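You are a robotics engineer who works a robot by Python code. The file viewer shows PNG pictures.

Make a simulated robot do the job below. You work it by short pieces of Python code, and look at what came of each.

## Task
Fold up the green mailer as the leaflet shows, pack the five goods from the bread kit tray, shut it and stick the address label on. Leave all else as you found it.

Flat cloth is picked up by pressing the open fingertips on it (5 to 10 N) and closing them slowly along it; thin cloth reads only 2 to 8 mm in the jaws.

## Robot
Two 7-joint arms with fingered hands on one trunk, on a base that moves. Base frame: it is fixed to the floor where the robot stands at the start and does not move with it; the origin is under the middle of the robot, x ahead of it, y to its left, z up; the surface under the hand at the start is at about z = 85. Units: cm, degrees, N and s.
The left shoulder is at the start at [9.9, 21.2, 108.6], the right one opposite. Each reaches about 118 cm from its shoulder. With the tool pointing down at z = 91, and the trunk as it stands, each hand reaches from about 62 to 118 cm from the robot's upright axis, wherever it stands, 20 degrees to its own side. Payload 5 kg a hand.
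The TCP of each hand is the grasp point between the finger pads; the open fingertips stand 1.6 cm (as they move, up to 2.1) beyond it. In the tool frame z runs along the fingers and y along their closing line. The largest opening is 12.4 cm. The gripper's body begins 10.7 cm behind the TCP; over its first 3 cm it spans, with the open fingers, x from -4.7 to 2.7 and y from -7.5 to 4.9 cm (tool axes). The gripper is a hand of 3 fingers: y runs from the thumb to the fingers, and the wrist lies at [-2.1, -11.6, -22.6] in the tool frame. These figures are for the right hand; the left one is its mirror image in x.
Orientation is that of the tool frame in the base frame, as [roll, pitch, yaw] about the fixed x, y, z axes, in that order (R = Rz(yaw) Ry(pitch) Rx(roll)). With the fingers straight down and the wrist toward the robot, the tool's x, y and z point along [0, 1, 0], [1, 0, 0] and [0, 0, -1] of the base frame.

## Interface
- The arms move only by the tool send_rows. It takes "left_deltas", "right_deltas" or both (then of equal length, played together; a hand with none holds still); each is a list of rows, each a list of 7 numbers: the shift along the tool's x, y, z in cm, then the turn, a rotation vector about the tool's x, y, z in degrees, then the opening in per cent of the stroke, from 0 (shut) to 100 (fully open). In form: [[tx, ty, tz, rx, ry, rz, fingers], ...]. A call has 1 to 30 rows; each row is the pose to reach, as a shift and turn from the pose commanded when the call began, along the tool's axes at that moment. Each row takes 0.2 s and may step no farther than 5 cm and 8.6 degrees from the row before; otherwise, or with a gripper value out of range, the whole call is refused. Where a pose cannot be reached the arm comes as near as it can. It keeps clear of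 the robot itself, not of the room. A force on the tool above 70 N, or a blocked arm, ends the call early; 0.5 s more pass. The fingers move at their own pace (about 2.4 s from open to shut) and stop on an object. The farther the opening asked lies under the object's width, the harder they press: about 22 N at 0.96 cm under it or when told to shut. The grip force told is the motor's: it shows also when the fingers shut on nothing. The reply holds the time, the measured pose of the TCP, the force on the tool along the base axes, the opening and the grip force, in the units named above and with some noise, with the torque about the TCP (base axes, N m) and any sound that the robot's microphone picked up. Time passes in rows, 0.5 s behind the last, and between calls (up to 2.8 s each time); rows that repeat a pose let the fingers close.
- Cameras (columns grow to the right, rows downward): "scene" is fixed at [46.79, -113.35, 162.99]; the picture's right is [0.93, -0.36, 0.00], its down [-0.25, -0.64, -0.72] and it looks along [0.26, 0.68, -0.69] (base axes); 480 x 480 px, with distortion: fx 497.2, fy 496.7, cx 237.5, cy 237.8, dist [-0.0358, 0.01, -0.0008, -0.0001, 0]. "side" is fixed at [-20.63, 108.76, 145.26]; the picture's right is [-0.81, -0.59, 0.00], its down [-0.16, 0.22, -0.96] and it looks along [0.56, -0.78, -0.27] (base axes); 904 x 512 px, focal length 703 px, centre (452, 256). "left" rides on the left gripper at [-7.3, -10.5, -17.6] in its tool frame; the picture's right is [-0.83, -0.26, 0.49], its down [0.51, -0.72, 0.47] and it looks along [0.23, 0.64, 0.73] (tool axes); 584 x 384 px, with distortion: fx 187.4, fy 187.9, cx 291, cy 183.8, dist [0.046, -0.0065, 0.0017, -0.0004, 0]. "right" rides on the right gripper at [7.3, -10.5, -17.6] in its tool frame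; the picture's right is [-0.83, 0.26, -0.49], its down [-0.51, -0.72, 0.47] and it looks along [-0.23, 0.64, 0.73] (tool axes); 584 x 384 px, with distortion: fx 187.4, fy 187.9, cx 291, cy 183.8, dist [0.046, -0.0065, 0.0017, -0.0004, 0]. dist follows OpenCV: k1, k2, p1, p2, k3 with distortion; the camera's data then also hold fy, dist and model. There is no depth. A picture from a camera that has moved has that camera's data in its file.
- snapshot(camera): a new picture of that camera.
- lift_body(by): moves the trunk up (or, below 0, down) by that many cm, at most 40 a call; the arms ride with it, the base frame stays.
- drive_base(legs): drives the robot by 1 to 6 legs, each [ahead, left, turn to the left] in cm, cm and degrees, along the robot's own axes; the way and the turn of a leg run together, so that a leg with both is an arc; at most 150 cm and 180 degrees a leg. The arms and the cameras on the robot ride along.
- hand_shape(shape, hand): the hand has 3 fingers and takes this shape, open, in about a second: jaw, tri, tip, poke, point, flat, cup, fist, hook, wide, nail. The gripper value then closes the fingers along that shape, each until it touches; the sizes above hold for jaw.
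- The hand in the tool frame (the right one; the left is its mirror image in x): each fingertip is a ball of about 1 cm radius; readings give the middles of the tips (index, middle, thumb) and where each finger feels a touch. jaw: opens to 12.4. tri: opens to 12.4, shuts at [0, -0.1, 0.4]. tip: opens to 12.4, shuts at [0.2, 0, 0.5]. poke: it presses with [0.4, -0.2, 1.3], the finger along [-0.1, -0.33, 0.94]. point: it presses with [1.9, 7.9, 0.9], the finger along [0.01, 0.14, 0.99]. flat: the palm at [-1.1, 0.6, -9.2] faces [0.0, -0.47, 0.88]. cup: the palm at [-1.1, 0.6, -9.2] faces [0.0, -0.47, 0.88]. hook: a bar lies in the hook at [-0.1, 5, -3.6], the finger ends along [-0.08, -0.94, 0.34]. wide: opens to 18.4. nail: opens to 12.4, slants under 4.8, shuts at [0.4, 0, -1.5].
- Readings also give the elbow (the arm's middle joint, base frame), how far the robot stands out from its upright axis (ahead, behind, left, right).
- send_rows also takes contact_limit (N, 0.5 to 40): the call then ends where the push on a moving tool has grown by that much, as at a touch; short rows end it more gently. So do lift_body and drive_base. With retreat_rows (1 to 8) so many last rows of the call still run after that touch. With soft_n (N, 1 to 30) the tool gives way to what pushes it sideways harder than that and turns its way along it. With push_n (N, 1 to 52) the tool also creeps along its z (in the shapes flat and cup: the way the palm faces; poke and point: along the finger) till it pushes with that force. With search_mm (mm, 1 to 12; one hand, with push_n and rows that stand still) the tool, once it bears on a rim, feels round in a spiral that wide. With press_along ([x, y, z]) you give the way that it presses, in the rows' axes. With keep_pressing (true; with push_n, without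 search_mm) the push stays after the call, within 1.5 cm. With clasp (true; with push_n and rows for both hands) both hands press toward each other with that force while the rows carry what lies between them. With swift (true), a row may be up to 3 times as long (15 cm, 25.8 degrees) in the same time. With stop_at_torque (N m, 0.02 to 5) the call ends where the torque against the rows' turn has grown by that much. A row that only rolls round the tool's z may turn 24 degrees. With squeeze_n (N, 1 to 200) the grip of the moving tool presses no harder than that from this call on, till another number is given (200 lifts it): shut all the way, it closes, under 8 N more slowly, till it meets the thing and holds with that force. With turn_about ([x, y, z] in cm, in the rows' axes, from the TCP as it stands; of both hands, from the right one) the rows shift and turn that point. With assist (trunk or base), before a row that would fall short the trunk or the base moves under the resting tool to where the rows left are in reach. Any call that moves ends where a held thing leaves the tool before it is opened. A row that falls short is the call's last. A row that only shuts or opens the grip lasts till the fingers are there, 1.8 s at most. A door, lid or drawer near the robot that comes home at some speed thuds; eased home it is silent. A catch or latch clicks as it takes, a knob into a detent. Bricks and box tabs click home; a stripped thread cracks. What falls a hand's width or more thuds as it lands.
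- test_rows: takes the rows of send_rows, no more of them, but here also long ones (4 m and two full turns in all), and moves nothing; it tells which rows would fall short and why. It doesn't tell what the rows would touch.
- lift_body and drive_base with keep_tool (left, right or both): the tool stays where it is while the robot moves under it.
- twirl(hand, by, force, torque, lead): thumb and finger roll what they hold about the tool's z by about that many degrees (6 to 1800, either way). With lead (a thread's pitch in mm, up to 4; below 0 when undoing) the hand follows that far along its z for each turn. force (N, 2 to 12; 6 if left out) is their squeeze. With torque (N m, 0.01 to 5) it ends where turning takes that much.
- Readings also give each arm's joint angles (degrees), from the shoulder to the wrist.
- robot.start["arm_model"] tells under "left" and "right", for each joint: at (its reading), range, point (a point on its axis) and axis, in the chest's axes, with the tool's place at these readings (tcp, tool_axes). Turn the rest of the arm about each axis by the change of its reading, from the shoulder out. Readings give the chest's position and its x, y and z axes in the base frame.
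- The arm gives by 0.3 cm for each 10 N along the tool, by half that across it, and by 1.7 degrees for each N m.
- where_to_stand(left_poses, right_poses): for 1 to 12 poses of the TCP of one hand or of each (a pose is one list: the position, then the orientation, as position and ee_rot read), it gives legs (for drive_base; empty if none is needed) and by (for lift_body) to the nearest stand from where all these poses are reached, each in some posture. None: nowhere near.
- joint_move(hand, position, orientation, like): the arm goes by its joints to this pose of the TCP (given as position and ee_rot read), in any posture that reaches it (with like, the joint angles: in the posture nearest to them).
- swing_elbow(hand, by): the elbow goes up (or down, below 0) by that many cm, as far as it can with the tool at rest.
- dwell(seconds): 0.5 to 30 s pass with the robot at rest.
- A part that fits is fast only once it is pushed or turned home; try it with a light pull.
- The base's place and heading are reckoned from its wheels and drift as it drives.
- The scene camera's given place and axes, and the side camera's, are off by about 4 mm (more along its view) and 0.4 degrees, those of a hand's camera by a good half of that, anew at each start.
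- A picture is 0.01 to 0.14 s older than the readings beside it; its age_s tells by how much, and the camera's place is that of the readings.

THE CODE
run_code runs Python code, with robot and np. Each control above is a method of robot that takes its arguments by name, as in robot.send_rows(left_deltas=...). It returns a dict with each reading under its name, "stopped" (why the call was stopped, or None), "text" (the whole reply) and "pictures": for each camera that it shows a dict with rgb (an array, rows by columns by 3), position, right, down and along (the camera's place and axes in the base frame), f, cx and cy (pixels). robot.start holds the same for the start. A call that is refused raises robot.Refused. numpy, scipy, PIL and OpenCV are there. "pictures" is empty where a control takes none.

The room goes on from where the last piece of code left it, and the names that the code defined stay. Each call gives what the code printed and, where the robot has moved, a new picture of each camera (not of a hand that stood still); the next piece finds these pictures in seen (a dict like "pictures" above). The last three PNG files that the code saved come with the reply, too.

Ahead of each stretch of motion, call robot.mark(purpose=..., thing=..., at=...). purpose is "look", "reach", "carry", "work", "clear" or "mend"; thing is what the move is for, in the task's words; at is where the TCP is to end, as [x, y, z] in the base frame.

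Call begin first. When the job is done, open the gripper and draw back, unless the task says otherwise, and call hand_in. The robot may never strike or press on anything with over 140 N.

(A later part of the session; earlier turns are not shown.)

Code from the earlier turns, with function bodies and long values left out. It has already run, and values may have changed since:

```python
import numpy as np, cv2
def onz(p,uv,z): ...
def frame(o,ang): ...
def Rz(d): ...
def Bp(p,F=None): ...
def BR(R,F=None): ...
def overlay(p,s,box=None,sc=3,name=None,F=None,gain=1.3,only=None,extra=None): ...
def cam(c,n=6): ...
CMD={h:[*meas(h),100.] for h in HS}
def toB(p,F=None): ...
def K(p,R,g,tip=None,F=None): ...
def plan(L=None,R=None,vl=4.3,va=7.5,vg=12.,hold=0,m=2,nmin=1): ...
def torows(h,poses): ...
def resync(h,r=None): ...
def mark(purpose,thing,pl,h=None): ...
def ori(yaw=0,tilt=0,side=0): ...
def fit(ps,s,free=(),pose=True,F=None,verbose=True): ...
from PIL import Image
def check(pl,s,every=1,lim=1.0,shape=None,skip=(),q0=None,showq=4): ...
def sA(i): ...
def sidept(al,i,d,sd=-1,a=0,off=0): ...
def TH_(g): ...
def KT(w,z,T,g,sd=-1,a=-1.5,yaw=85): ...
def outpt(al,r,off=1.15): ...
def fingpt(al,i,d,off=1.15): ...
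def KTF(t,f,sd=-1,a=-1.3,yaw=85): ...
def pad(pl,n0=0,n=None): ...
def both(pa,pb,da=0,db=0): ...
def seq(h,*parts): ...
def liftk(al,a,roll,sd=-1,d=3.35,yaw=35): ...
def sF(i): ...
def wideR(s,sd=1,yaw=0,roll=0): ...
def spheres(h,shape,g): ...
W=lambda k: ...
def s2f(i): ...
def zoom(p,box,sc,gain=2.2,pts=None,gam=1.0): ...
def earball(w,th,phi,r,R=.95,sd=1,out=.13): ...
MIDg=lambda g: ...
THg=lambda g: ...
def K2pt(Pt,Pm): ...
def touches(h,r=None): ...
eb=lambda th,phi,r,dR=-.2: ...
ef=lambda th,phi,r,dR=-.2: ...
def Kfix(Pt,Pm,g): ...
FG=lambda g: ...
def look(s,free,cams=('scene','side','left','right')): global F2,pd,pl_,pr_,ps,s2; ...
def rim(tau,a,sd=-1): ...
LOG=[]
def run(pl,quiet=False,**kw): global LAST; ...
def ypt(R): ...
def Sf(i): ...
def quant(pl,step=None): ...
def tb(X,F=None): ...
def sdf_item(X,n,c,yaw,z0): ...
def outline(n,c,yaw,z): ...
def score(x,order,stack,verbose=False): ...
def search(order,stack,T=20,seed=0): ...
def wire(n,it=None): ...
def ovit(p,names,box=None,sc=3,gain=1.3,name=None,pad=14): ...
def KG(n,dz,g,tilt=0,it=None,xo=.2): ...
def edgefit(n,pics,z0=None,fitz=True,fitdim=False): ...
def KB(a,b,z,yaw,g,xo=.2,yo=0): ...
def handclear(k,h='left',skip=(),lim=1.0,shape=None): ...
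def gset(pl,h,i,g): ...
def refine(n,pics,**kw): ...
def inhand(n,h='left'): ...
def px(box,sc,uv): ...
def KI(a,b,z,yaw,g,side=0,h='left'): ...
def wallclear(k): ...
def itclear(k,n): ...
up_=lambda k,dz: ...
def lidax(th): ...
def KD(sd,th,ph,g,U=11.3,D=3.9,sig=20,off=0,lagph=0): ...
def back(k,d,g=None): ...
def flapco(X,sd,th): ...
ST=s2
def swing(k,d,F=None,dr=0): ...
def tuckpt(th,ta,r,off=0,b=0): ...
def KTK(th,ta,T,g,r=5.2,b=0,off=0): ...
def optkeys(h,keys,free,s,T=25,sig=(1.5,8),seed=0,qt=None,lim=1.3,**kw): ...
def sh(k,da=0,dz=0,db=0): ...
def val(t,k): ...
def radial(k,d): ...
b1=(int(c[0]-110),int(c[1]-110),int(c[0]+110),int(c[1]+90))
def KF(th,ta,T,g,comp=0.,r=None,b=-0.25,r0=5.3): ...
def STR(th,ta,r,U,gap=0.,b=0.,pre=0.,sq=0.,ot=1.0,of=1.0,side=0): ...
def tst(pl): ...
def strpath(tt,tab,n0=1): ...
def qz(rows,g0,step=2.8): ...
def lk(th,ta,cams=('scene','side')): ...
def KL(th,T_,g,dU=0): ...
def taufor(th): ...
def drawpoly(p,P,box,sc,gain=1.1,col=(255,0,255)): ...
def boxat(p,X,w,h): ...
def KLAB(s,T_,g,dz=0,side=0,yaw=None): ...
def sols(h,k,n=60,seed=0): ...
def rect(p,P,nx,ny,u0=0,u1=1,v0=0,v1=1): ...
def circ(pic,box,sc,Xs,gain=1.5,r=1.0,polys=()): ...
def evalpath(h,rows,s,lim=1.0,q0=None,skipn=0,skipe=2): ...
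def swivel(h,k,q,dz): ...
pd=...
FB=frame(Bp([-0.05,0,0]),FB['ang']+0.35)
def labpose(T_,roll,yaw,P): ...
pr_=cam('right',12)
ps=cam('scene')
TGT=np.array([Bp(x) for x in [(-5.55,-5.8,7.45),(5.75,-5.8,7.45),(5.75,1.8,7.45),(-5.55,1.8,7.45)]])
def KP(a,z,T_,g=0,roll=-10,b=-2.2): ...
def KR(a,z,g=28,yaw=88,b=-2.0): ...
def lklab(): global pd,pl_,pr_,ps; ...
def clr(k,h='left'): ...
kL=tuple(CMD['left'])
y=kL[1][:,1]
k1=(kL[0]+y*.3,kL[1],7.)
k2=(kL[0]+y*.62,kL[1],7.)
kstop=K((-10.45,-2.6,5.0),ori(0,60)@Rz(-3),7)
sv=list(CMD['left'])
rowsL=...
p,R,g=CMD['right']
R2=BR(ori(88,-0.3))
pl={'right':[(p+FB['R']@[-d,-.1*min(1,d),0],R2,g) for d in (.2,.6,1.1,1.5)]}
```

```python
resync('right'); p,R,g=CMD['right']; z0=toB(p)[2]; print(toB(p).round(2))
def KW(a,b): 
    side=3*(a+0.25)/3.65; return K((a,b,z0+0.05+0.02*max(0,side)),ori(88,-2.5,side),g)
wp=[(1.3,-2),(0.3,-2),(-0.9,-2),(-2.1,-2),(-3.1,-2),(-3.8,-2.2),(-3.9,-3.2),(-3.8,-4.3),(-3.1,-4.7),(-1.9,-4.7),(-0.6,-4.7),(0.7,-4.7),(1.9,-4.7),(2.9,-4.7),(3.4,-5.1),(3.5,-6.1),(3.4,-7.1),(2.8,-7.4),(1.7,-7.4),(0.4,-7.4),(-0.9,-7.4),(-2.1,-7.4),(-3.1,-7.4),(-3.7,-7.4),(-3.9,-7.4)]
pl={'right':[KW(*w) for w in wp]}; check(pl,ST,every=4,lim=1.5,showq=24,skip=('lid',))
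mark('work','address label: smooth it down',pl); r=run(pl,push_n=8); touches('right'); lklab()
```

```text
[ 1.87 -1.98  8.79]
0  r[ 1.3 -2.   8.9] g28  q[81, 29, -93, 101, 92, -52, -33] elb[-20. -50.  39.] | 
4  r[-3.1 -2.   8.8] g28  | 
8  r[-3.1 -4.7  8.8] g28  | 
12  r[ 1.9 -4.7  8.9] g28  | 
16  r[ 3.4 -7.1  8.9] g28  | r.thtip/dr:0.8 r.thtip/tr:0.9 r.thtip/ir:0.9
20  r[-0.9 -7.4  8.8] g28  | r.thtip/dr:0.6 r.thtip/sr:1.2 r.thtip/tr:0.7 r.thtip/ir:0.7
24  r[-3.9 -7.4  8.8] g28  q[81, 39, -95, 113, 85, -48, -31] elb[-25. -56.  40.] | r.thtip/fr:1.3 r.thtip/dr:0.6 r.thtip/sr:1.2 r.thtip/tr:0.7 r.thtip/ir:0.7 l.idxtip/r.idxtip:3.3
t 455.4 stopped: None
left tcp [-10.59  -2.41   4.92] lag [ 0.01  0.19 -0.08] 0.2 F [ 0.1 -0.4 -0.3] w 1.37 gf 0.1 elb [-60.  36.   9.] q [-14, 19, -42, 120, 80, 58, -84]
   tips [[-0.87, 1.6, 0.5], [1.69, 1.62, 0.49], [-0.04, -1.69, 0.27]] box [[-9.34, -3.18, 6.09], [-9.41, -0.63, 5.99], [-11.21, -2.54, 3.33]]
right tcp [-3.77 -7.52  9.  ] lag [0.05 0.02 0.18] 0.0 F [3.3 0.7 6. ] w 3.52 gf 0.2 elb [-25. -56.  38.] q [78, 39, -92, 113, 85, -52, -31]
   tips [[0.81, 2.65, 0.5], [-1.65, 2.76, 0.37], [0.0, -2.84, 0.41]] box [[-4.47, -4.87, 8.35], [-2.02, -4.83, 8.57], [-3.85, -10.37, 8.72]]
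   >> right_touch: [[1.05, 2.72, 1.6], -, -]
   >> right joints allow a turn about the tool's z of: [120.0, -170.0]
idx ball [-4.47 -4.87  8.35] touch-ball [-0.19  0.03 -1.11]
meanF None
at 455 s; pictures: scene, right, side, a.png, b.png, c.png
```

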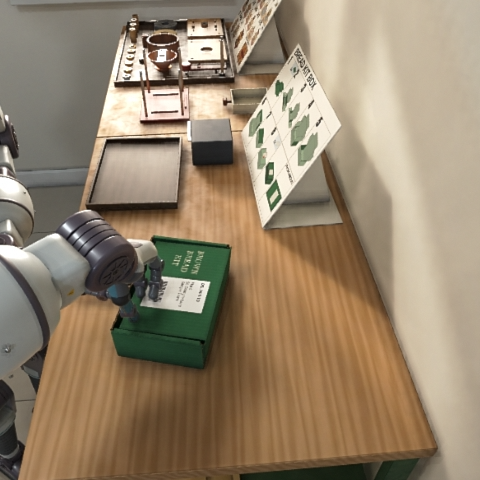

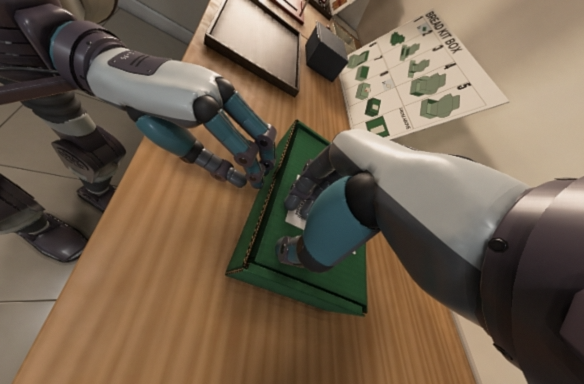

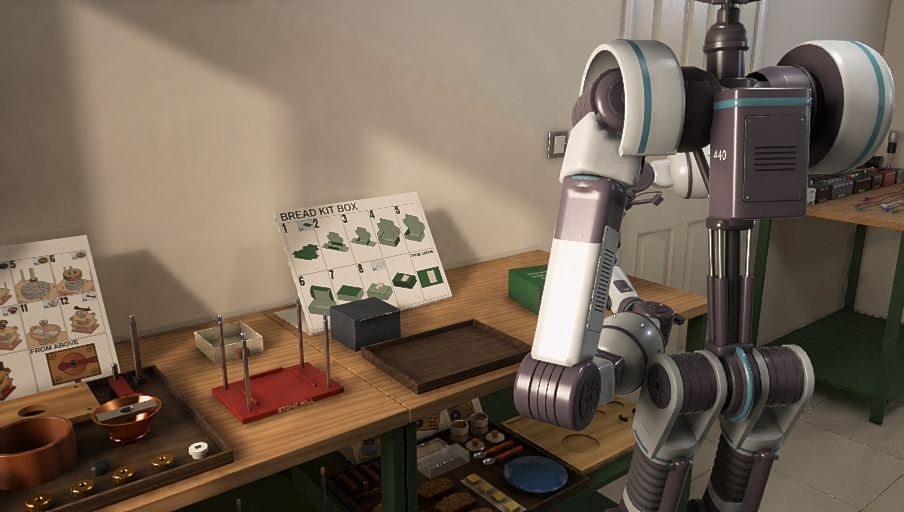

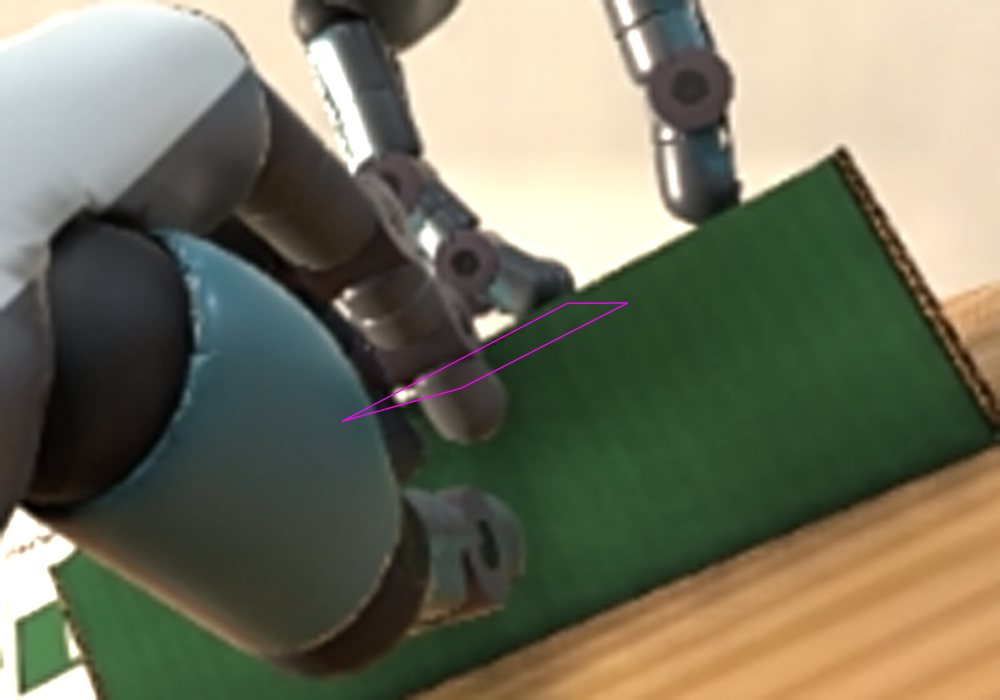

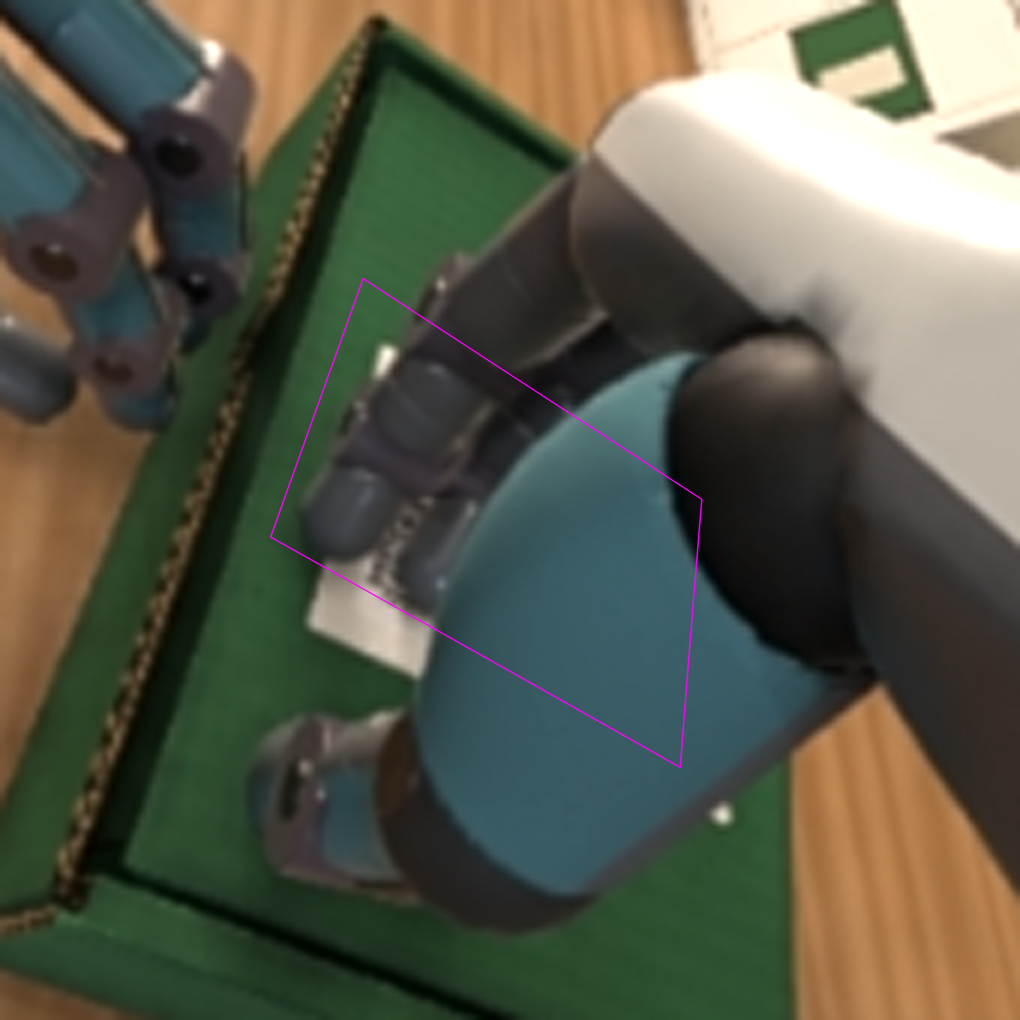

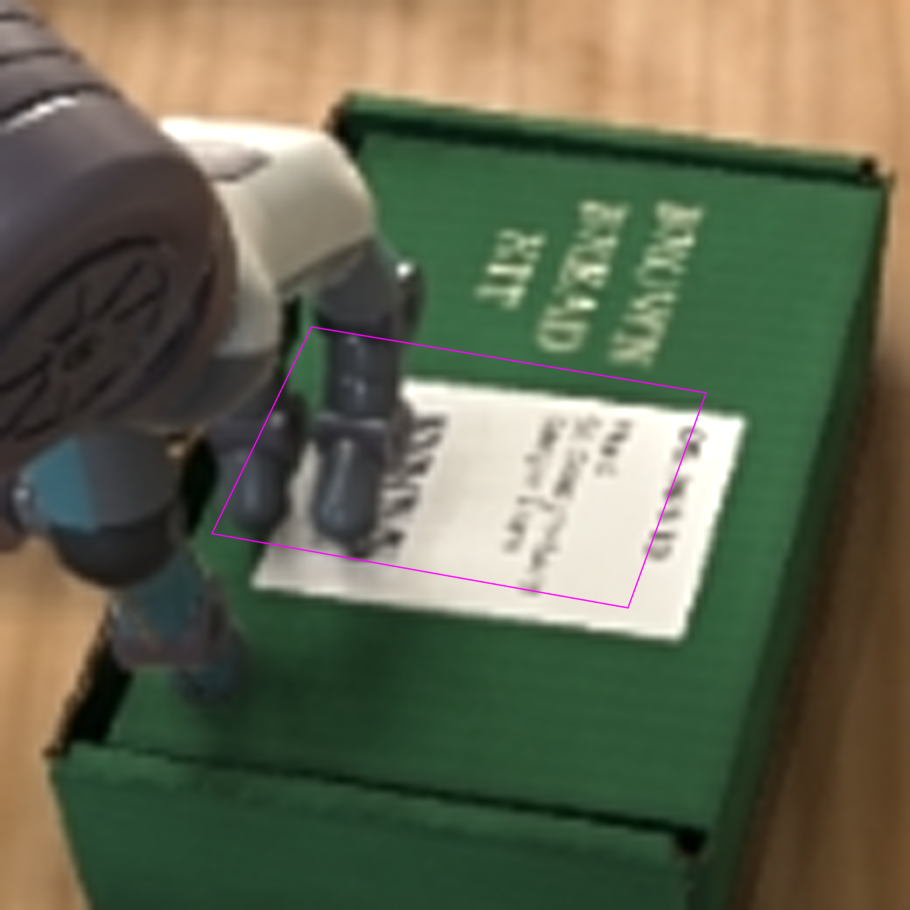

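```python
F0=frame(Bp([.9,-1,0]),FB['ang']+3)
F2,s2=fit([ps,pr_],dict(ST,lid=91.5),free=('lid',),F=F0); F3,s3=fit([ps,pd],s2,free=('lid',),F=F2)
print(toB(F2['o']).round(2),F2['ang']-FB['ang'],toB(F3['o']).round(2),F3['ang']-FB['ang'])
bx=boxat(ps,TGT.mean(0),130,130)
for n,uv in (('FL',(746,419)),('FR',(684,639)),('NR',(251,585))):
    X=onz(ps,px(bx,7,uv),85+7.4); print(n,((np.ravel(X)-F3['o'])@F3['R']).round(2))
bx=boxat(pr_,TGT.mean(0),170,170); X=onz(pr_,px(bx,6,(306,625)),85+7.25); print('NR right cam',((np.ravel(X)-F2['o'])@F2['R']).round(2))
overlay(ps,s3,b1,4,'a.png',F=F3,gain=1.3,only=('lid','f','b','tl','tr'))
```

```text
shift [-0.09 -0.09] turn -0.42 {'lid': np.float64(91.5)} cost 458
shift [-0.15  0.  ] turn -0.38 {'lid': np.float64(91.5)} cost 65
[ 0.81 -1.1   0.  ] 2.584278626030624 [ 0.67 -1.1   0.  ] 2.2058293968288893
FL [6.47 2.   7.4 ]
FR [ 6.54 -5.59  7.4 ]
NR [-4.84 -5.89  7.4 ]
NR right cam [-5.2  -5.74  7.25]
at 455 s; pictures: a.png
```

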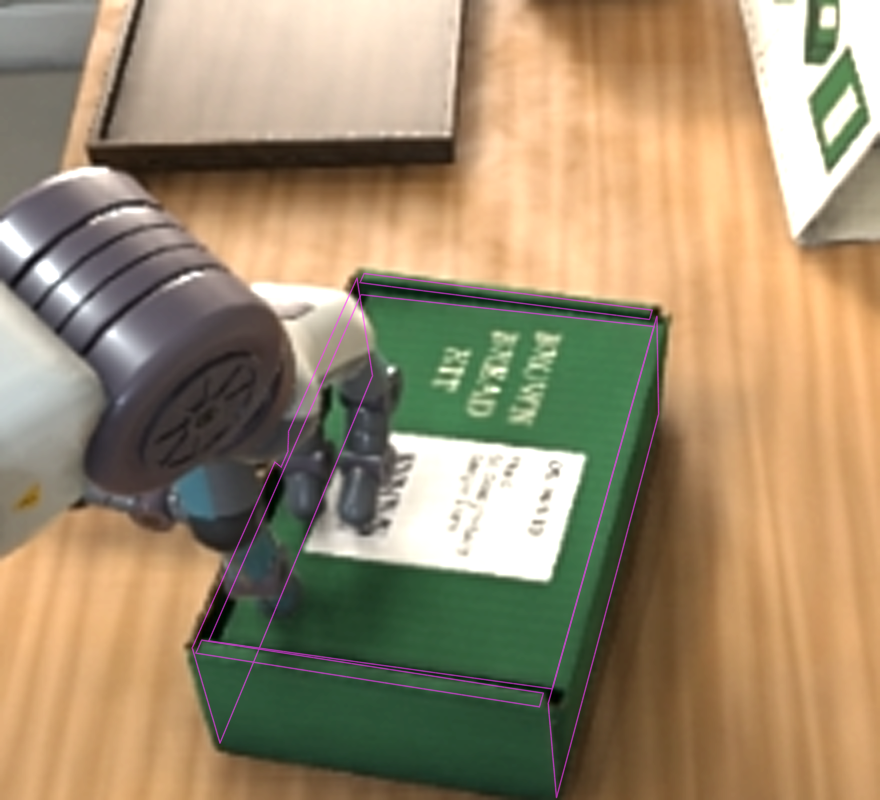

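```python
FB=frame(Bp([.85,-1.05,0]),FB['ang']+2.5); ST.update(lid=91.3)
TGT=np.array([Bp(x) for x in [(-5.55,-5.8,7.3),(5.75,-5.8,7.45),(5.75,1.8,7.45),(-5.55,1.8,7.3)]])
resync('right'); p,R,g=CMD['right']; print(toB(p).round(2)); touches('right')
def KW(a,b,dz=0):
    side=2*(a-.2)/3.4; return K((a,b,8.97+dz+0.022*(a+3.3)+0.02*max(0,side)),ori(87,-5,side),g)
pl={'right':[(p+[0,0,.7],R,g),KW(-3.6,-7.2,.9),KW(-3.3,-7.6,.5),KW(-3.3,-7.6,.05)]}
mark('work','address label: smooth its edge down',pl); r=run(pl,quiet=True)
pl={'right':[KW(a,-7.6) for a in (-3.3,-3.1,-2.5,-1.5,-.4,.7,1.8,2.7,3.4,3.7)]}
mark('work','address label: smooth its edge down',pl); r=run(pl,push_n=4.5); touches('right'); lklab()
```

```text
[-4.95 -6.27  8.82]
idx ball [-5.49 -3.59  8.35] touch-ball [-0.19  0.03 -1.11]
meanF None
t 459.0 stopped: None
left tcp [-11.5   -0.96   4.95] lag [ 0.01  0.09 -0.05] 0.3 F [ 1.  -0.2  0.3] w 1.37 gf 0.1 elb [-60.  39.   9.] q [-14, 19, -42, 120, 80, 58, -84]
   tips [[-0.87, 1.6, 0.5], [1.69, 1.62, 0.49], [-0.04, -1.69, 0.27]] box [[-10.28, -1.79, 6.13], [-10.24, 0.76, 6.02], [-12.11, -1.07, 3.36]]
right tcp [ 3.55 -7.48  9.35] lag [-0.03  0.01  0.19] 0.0 F [-2.2  0.2  6.3] w 3.44 gf 0.1 elb [-24. -49.  39.] q [80, 32, -88, 96, 96, -60, -42]
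   tips [[0.88, 2.7, 0.53], [-1.58, 2.61, 0.39], [0.0, -2.84, 0.41]] box [[2.78, -4.8, 8.6], [5.23, -5.0, 8.67], [3.4, -10.34, 9.21]]
   >> right_touch: [[0.43, 2.82, 1.59], [-2.13, 2.15, 1.57], -]
   >> right joints allow a turn about the tool's z of: [190.0, -150.0]
idx ball [ 2.78 -4.8   8.6 ] touch-ball [ 0.42 -0.   -1.08]
mid ball [ 5.23 -5.    8.67] touch-ball [ 0.49 -0.59 -1.15]
meanF None
at 459 s; pictures: scene, right, side, a.png, b.png, c.png
```

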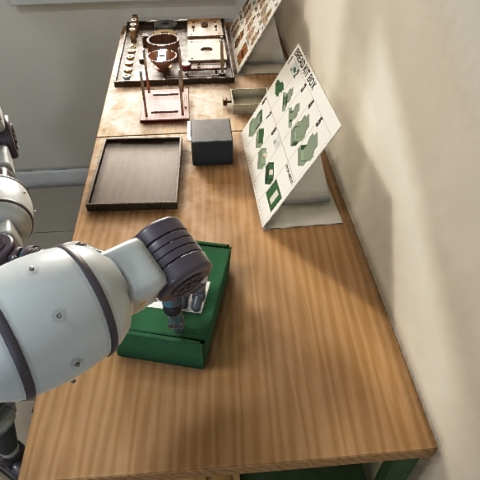

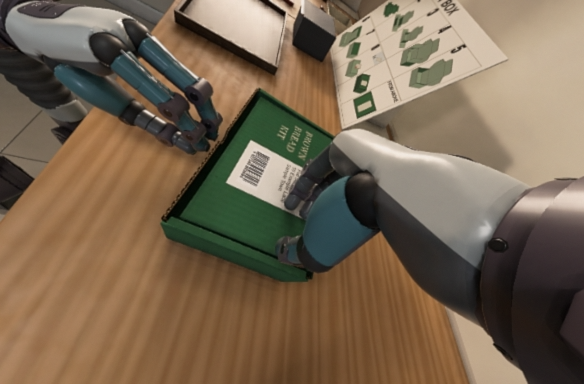

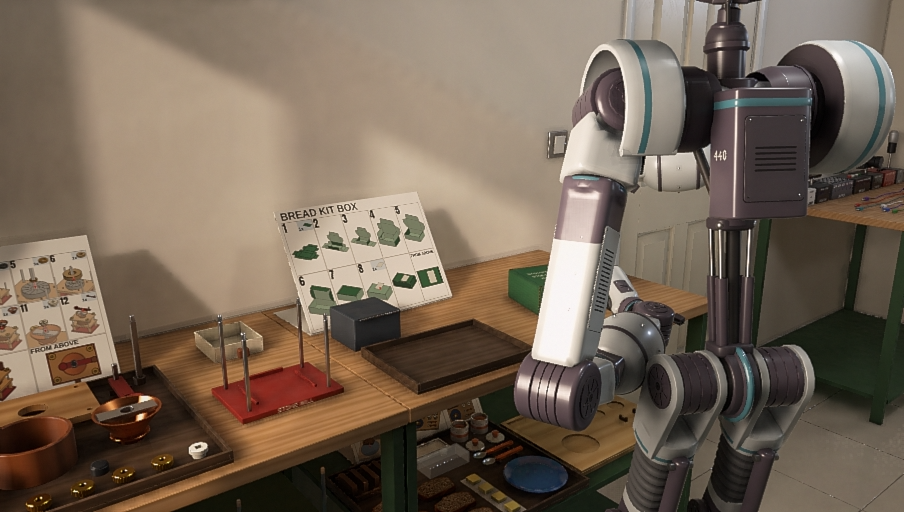

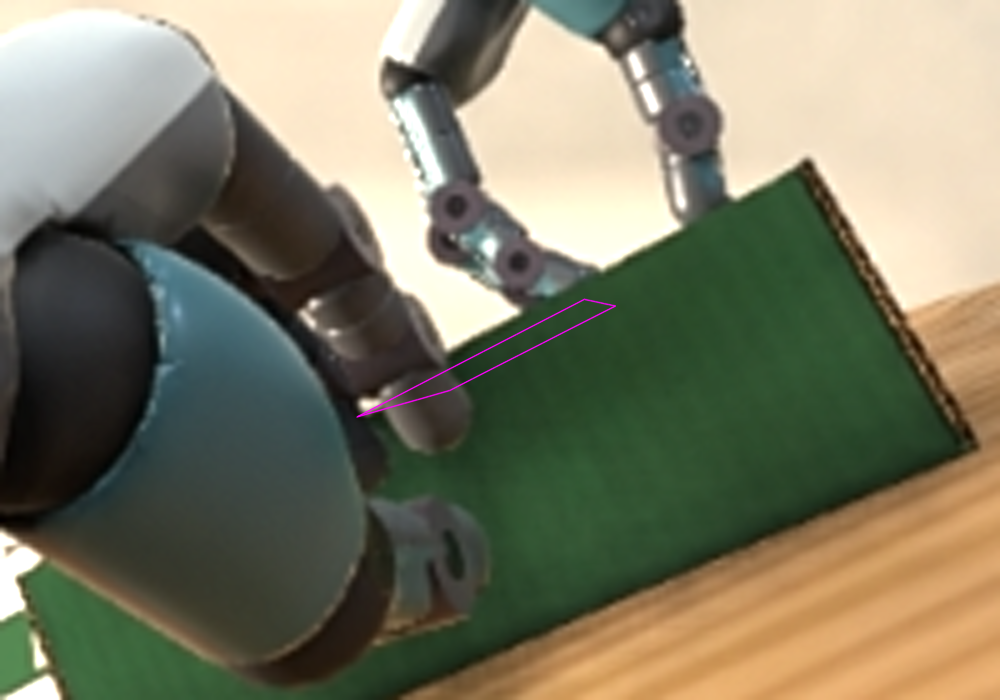

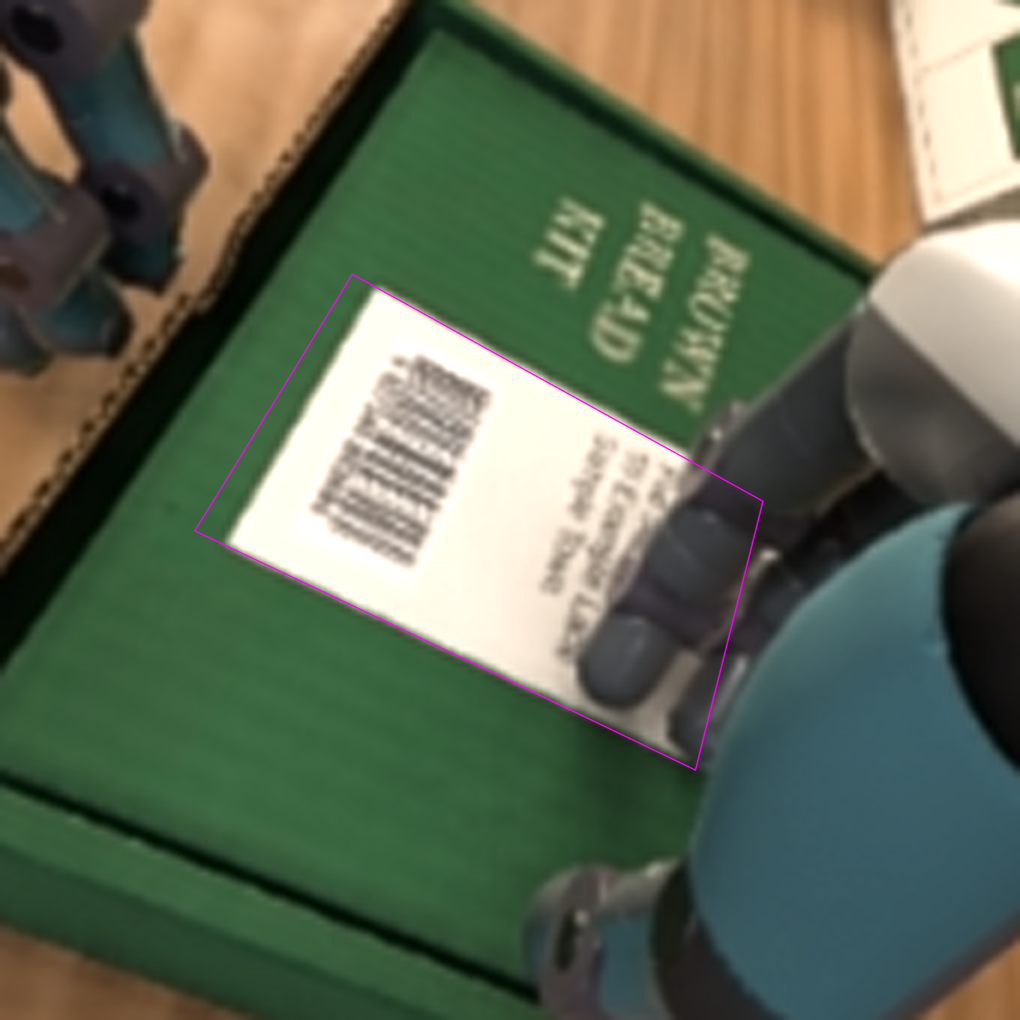

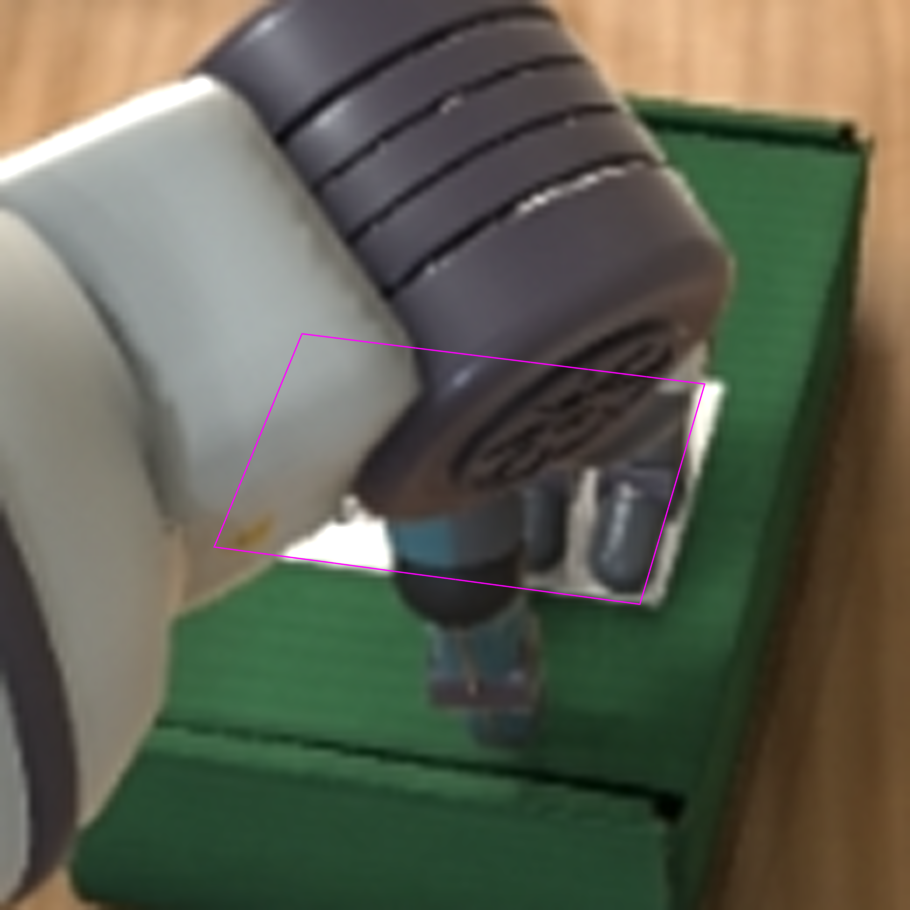

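```python
resync('right'); kR=tuple(CMD['right']); kL=tuple(CMD['left'])
ksR=[sh(kR,dz=4,db=-.5),K((-4,-20,22),ori(65,12),28)]
ksL=[sh(kL,da=-2,dz=3.5,db=1.5),K((-16,14,18),ori(-20,48),7)]
pl=plan(L=ksL,R=ksR,vl=3.5); gset(pl,'right',2,100); gset(pl,'left',4,70)
check(pl,ST,every=1,lim=2,showq=4); print(robot.test_rows(left_deltas=torows('left',pl['left']),right_deltas=torows('right',pl['right']))['text'])
```

```text
0  l[-12.   -0.8   5.8] g7  q[-15, 19, -42, 122, 81, 58, -85] elb[-60.  40.   9.] r[ 3.6 -7.5 10.2] g28  q[80, 32, -88, 97, 96, -60, -42] elb[-24. -49.  39.] | l.midtip/f:1.8 r.midtip/lid:1.1 r.thtip/dr:1.9 r.thtip/tr:1.8 r.thtip/ir:1.8
1  l[-13.   -0.1   7.5] g7  r[ 3.6 -7.8 12.3] g28  | 
2  l[-14.    1.5   9.9] g7  r[ 3.3 -8.8 15.2] g100  | 
3  l[-14.7   3.5  12.1] g7  r[  2.4 -10.5  17.6] g100  | 
4  l[-15.3   5.8  14. ] g70  q[-24, 30, -37, 140, 92, 54, -95] elb[-62.  49.  15.] r[  1.  -12.6  19.4] g100  q[83, 43, -83, 107, 99, -58, -36] elb[-30. -56.  43.] | 
5  l[-15.7   8.4  15.6] g70  IKERR r[ -0.6 -15.   20.6] g100  | 
6  l[-15.9  11.1  16.9] g70  IKERR r[ -2.3 -17.5  21.5] g100  | 
7  l[-16.   13.   17.7] g70  IKERR r[ -3.4 -19.1  21.9] g100  | 
8  l[-16.  14.  18.] g70  IKERR q[-38, 58, -18, 144, 112, 50, -88] elb[-55.  66.  32.] r[ -4. -20.  22.] g100  q[77, 61, -78, 119, 101, -44, -32] elb[-43. -63.  43.] | 
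left hand would fall short: row 6, 7, 8, 9 (row 6: joint 4 at its end (1 is at the shoulder); short by 0.7 cm and 1.0 degrees; no clear posture reaches the last pose from here; it does with the base -14.1 cm ahead and 14.1 to the left; it does with the tool turned by [-12.0, -10.0, 0.0] degrees about the base axes; with assist the robot looks for a place from which the rows are in reach)
left fingertips at the last pose, as now bent (base frame): [[51.9, -31.8, 103.7], [53.7, -30.3, 103.7], [51.0, -29.5, 101.4]]
right fingertips at the last pose, as now bent (base frame): [[46.3, -63.5, 107.0], [47.6, -65.6, 107.0], [42.3, -67.2, 105.9]]
at 459 s; pictures: scene, side
```

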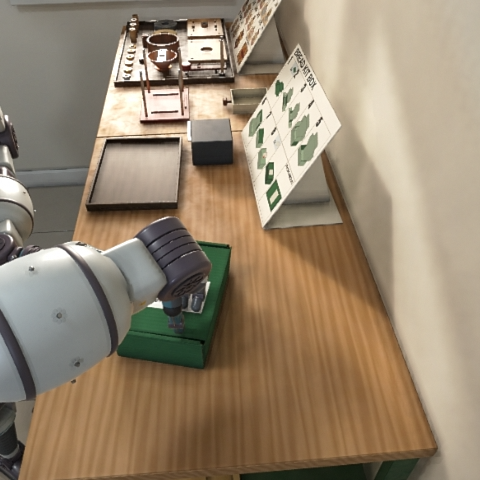

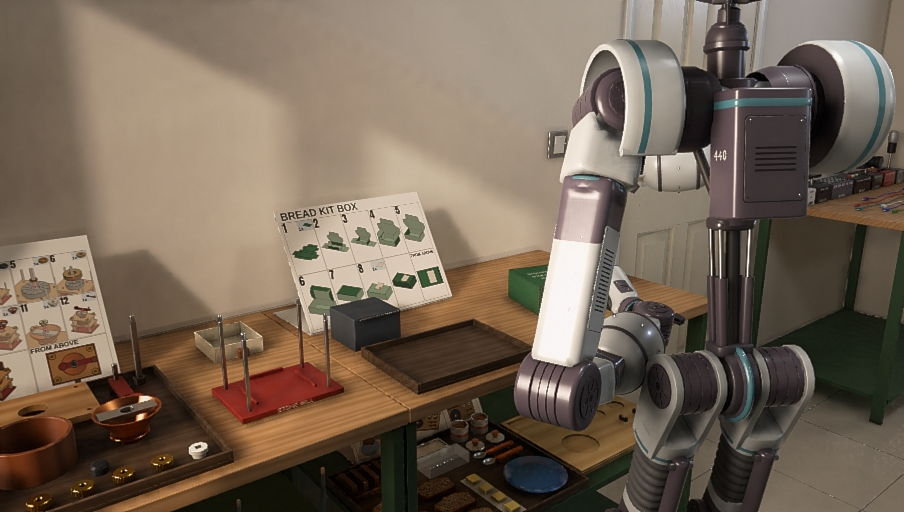

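```python
ksL=[sh(kL,da=-1.5,dz=3.5,db=1.5),K((-11.5,12,15),ori(-15,62),7),K((-12,24,19),ori(-28,64),7)]
pl=plan(L=ksL,R=ksR,vl=3.5); gset(pl,'right',2,100); gset(pl,'left',4,70)
check(pl,ST,every=1,lim=2,showq=4); t=robot.test_rows(left_deltas=torows('left',pl['left']),right_deltas=torows('right',pl['right']))['text']; print(t)
if t.startswith('every'):
    mark('clear','green mailer',pl,'right'); r=run(pl)
    ps=cam('scene',10); pd=cam('side',10); pr_=cam('right',12); pl_=cam('left',12)
    F2,s2=fit([pr_,ps,pd],ST,free=('lid',))
    c=Bp([0,0,6]); Image.fromarray(zoom(pr_,tuple(boxat(pr_,c,170,150)),6,gain=1.4)).save('a.png'); Image.fromarray(zoom(ps,tuple(boxat(ps,c,170,170)),6,gain=1.2)).save('b.png'); Image.fromarray(zoom(pl_,tuple(boxat(pl_,c,200,150)),5,gain=1.6)).save('c.png')
```

```text
0  l[-12.   -0.8   6. ] g7  q[-15, 19, -42, 122, 81, 58, -86] elb[-60.  40.   9.] r[ 3.6 -7.5 10. ] g28  q[80, 32, -88, 97, 96, -60, -42] elb[-24. -49.  39.] | l.midtip/f:1.8 r.midtip/lid:0.8 r.thtip/dr:1.7 r.thtip/tr:1.6 r.thtip/ir:1.6
1  l[-12.9   0.    7.9] g7  r[ 3.6 -7.7 11.6] g28  | 
2  l[-12.8   2.3  10.3] g7  r[ 3.5 -8.2 13.9] g100  | 
3  l[-12.3   5.1  12. ] g7  r[ 3.1 -9.3 16. ] g100  | 
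4  l[-11.8   8.2  13.4] g70  q[-21, 37, -33, 137, 89, 52, -84] elb[-58.  53.  16.] r[  2.2 -10.7  17.8] g100  q[84, 39, -84, 104, 99, -61, -38] elb[-27. -54.  42.] | 
5  l[-11.5  11.3  14.7] g70  r[  1.2 -12.4  19.2] g100  | 
6  l[-11.5  14.4  16. ] g70  r[ -0.  -14.2  20.3] g100  | 
7  l[-11.6  17.5  17.1] g70  r[ -1.3 -16.1  21.1] g100  | 
8  l[-11.7  20.8  18.1] g70  q[-44, 72, -12, 140, 84, 59, -51] elb[-47.  69.  40.] r[ -2.6 -18.   21.6] g100  q[79, 56, -79, 116, 100, -49, -32] elb[-40. -62.  43.] | 
9  l[-11.9  22.9  18.7] g70  r[ -3.5 -19.3  21.9] g100  | 
10  l[-12.  24.  19.] g70  q[-66, 79, 8, 138, 81, 64, -41] elb[-44.  70.  46.] r[ -4. -20.  22.] g100  q[77, 61, -78, 119, 101, -44, -32] elb[-43. -63.  43.] | 
every row is in reach
left fingertips at the last pose, as now bent (base frame): [[60.0, -25.0, 105.1], [62.1, -23.8, 105.1], [59.9, -23.2, 102.2]]
right fingertips at the last pose, as now bent (base frame): [[46.3, -63.5, 107.0], [47.6, -65.6, 107.0], [42.3, -67.2, 105.9]]
t 462.5 stopped: None
left tcp [-11.88  24.03  18.75] lag [ 0.12  0.03 -0.25] 0.1 F [ 0.6 -0.2 -0.5] w 12.98 gf 0.0 elb [-33.  68.  50.] q [-52, 94, -14, 138, 86, 80, -43]
   tips [[-0.91, 7.39, 0.23], [1.57, 7.46, 0.27], [-0.12, -7.49, 0.0]] box [[-9.28, 21.61, 25.3], [-8.05, 23.76, 25.34], [-14.83, 25.46, 12.01]]
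right tcp [ -3.87 -20.12  21.83] lag [ 0.13 -0.12 -0.17] 0.6 F [ 0.4 -0.2 -0.1] w 11.56 gf 0.0 elb [-43. -63.  43.] q [77, 61, -78, 119, 101, -45, -31]
   tips [[0.89, 6.94, 0.48], [-1.54, 7.0, 0.42], [-0.02, -7.22, 0.17]] box [[-1.72, -13.51, 22.77], [0.5, -14.5, 22.83], [-6.86, -26.48, 20.2]]
   >> left joints allow a turn about the tool's z of: [110.0, -40.0]
   >> right joints allow a turn about the tool's z of: [170.0, -170.0]
shift [-0.03  0.08] turn -0.09 {'lid': np.float64(91.3)} cost 294
at 464 s; pictures: scene, right, left, side, a.png, b.png, c.png
```

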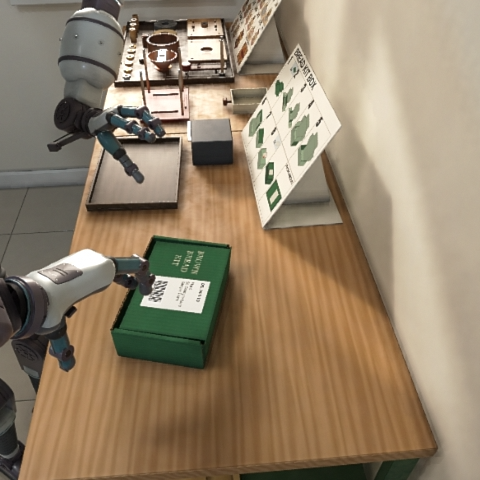

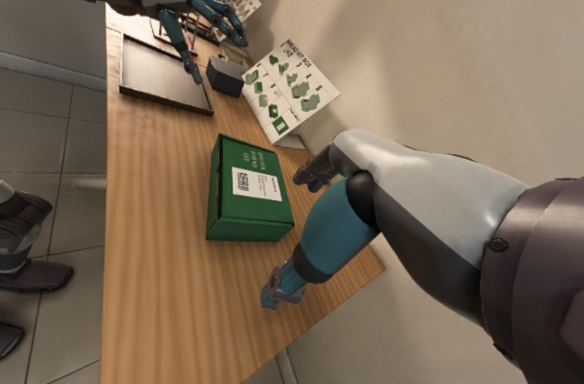

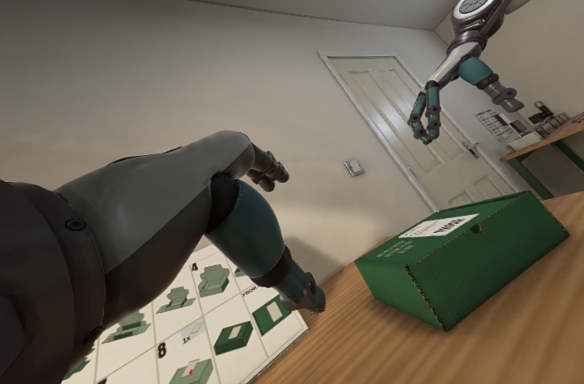

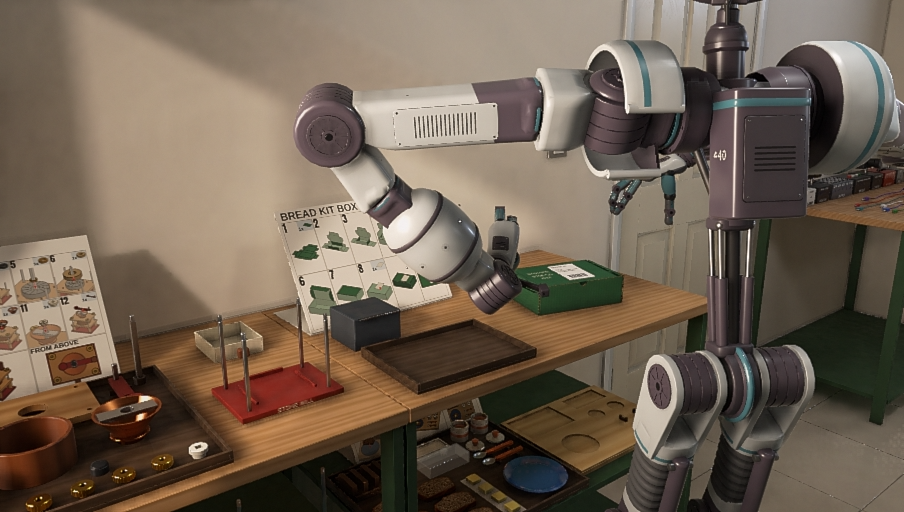

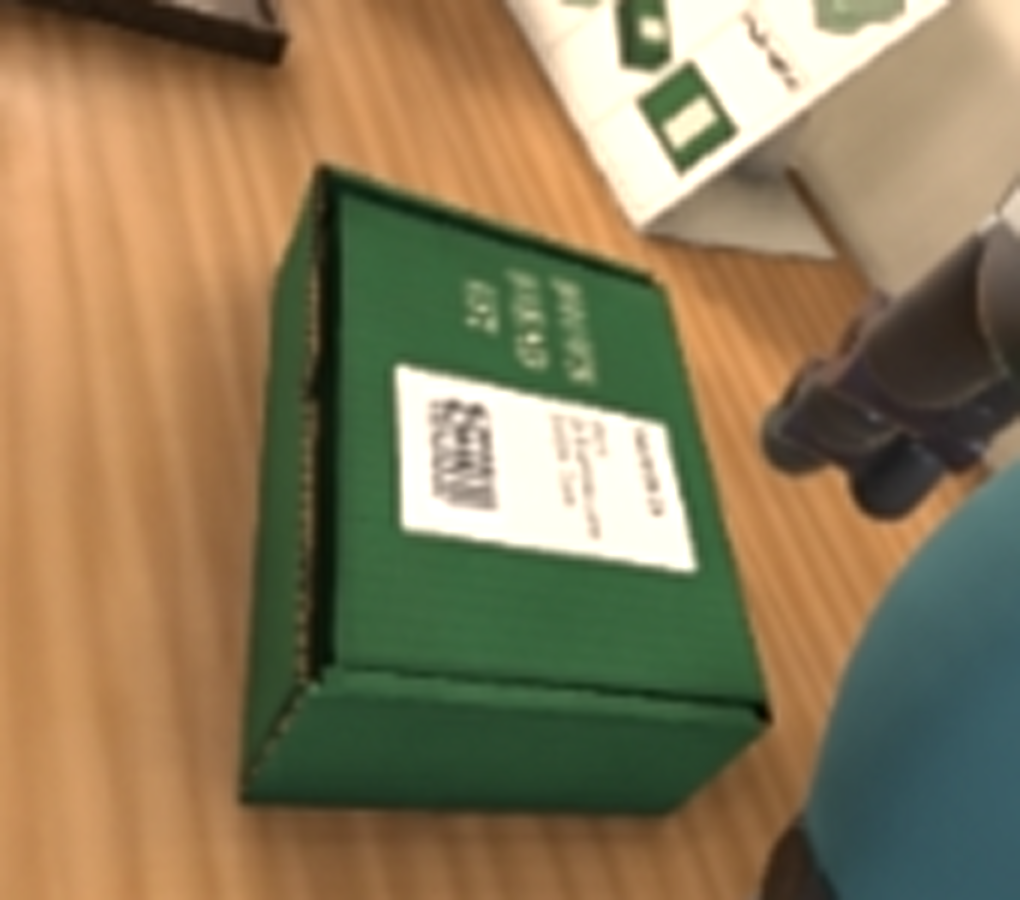

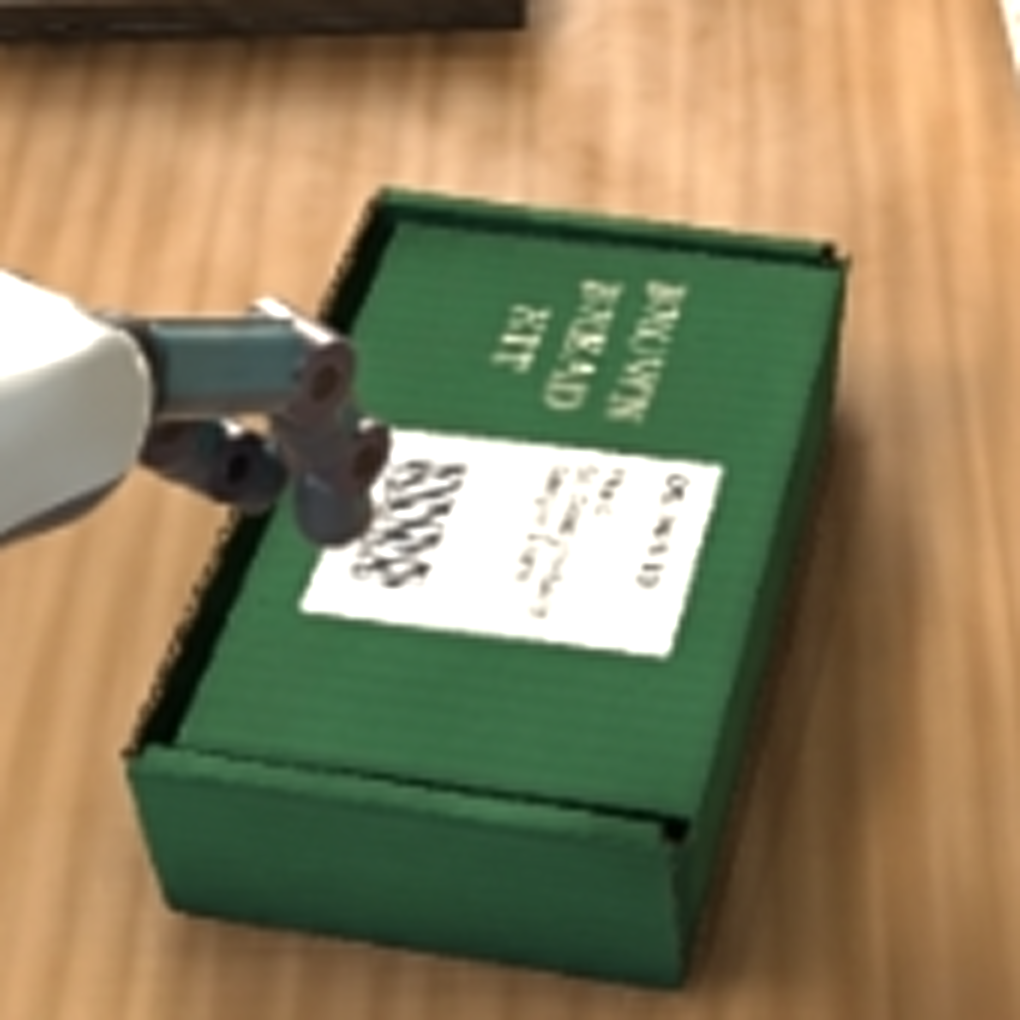

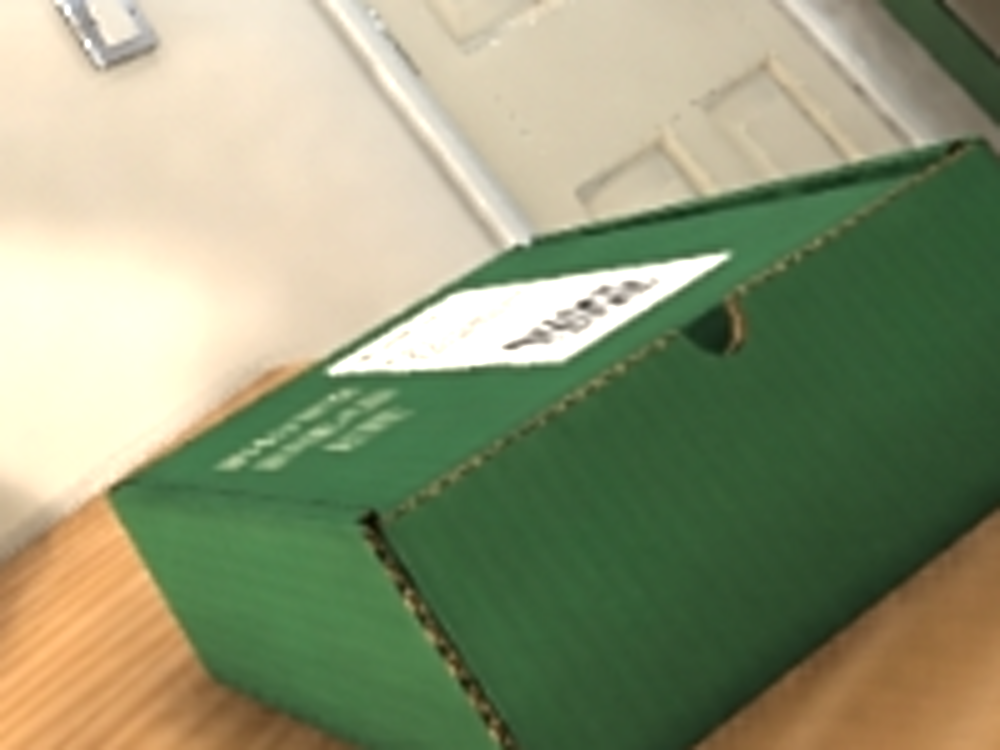

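```python
r=robot.dwell(seconds=3); LAST=r
ps=cam('scene',10); pd=cam('side',10); pr_=cam('right',12)
F2,s2=fit([pr_,ps,pd],ST,free=('lid',))
P0=robot.start['pictures']
a=np.hstack([zoom(P0['scene'],(60,0,380,400),2,gain=1),zoom(ps,(60,0,380,400),2,gain=1)]); Image.fromarray(a).save('a.png')
b=np.vstack([zoom(P0['side'],(0,180,720,512),1.6,gain=1.2),zoom(pd,(0,180,720,512),1.6,gain=1.2)]); Image.fromarray(b).save('b.png')
Q=np.array([F2['o']+F2['R']@x for x in [(-10,14,7.35),(-10,-14,7.35),(10,-14,7.35),(10,14,7.35)]])
im=rect(pr_,Q,1120,800,0,1,1,0); Image.fromarray(np.clip(im*1.2,0,255).astype(np.uint8)).save('c.png')
m=(im.min(2)>150); m[:, :80]=0; m[:,-80:]=0; m[:70]=0; m[-70:]=0
n,lab,stt,cen=cv2.connectedComponentsWithStats(cv2.morphologyEx(m.astype(np.uint8),cv2.MORPH_CLOSE,np.ones((9,9),np.uint8))); i=1+stt[1:,4].argmax()
(cx,cy),(w,h),an=cv2.minAreaRect(np.argwhere(lab==i)[:,::-1].astype(np.float32)); print('label centre right of middle',round(cx/40-14,2),'away',round(10-cy/40,2),'size',round(w/40,1),round(h/40,1),'angle',round(an,1))
print([l for t in LOG for l in t.split('\n') if 'heard' in l])
```

```text
shift [-0.03  0.06] turn -0.31 {'lid': np.float64(91.3)} cost 300
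label centre right of middle 1.68 away 0.65 size 11.6 7.6 angle 88.2
['heard: click, click', 'heard: click, click']
at 469 s; pictures: scene, side, a.png, b.png, c.png
```

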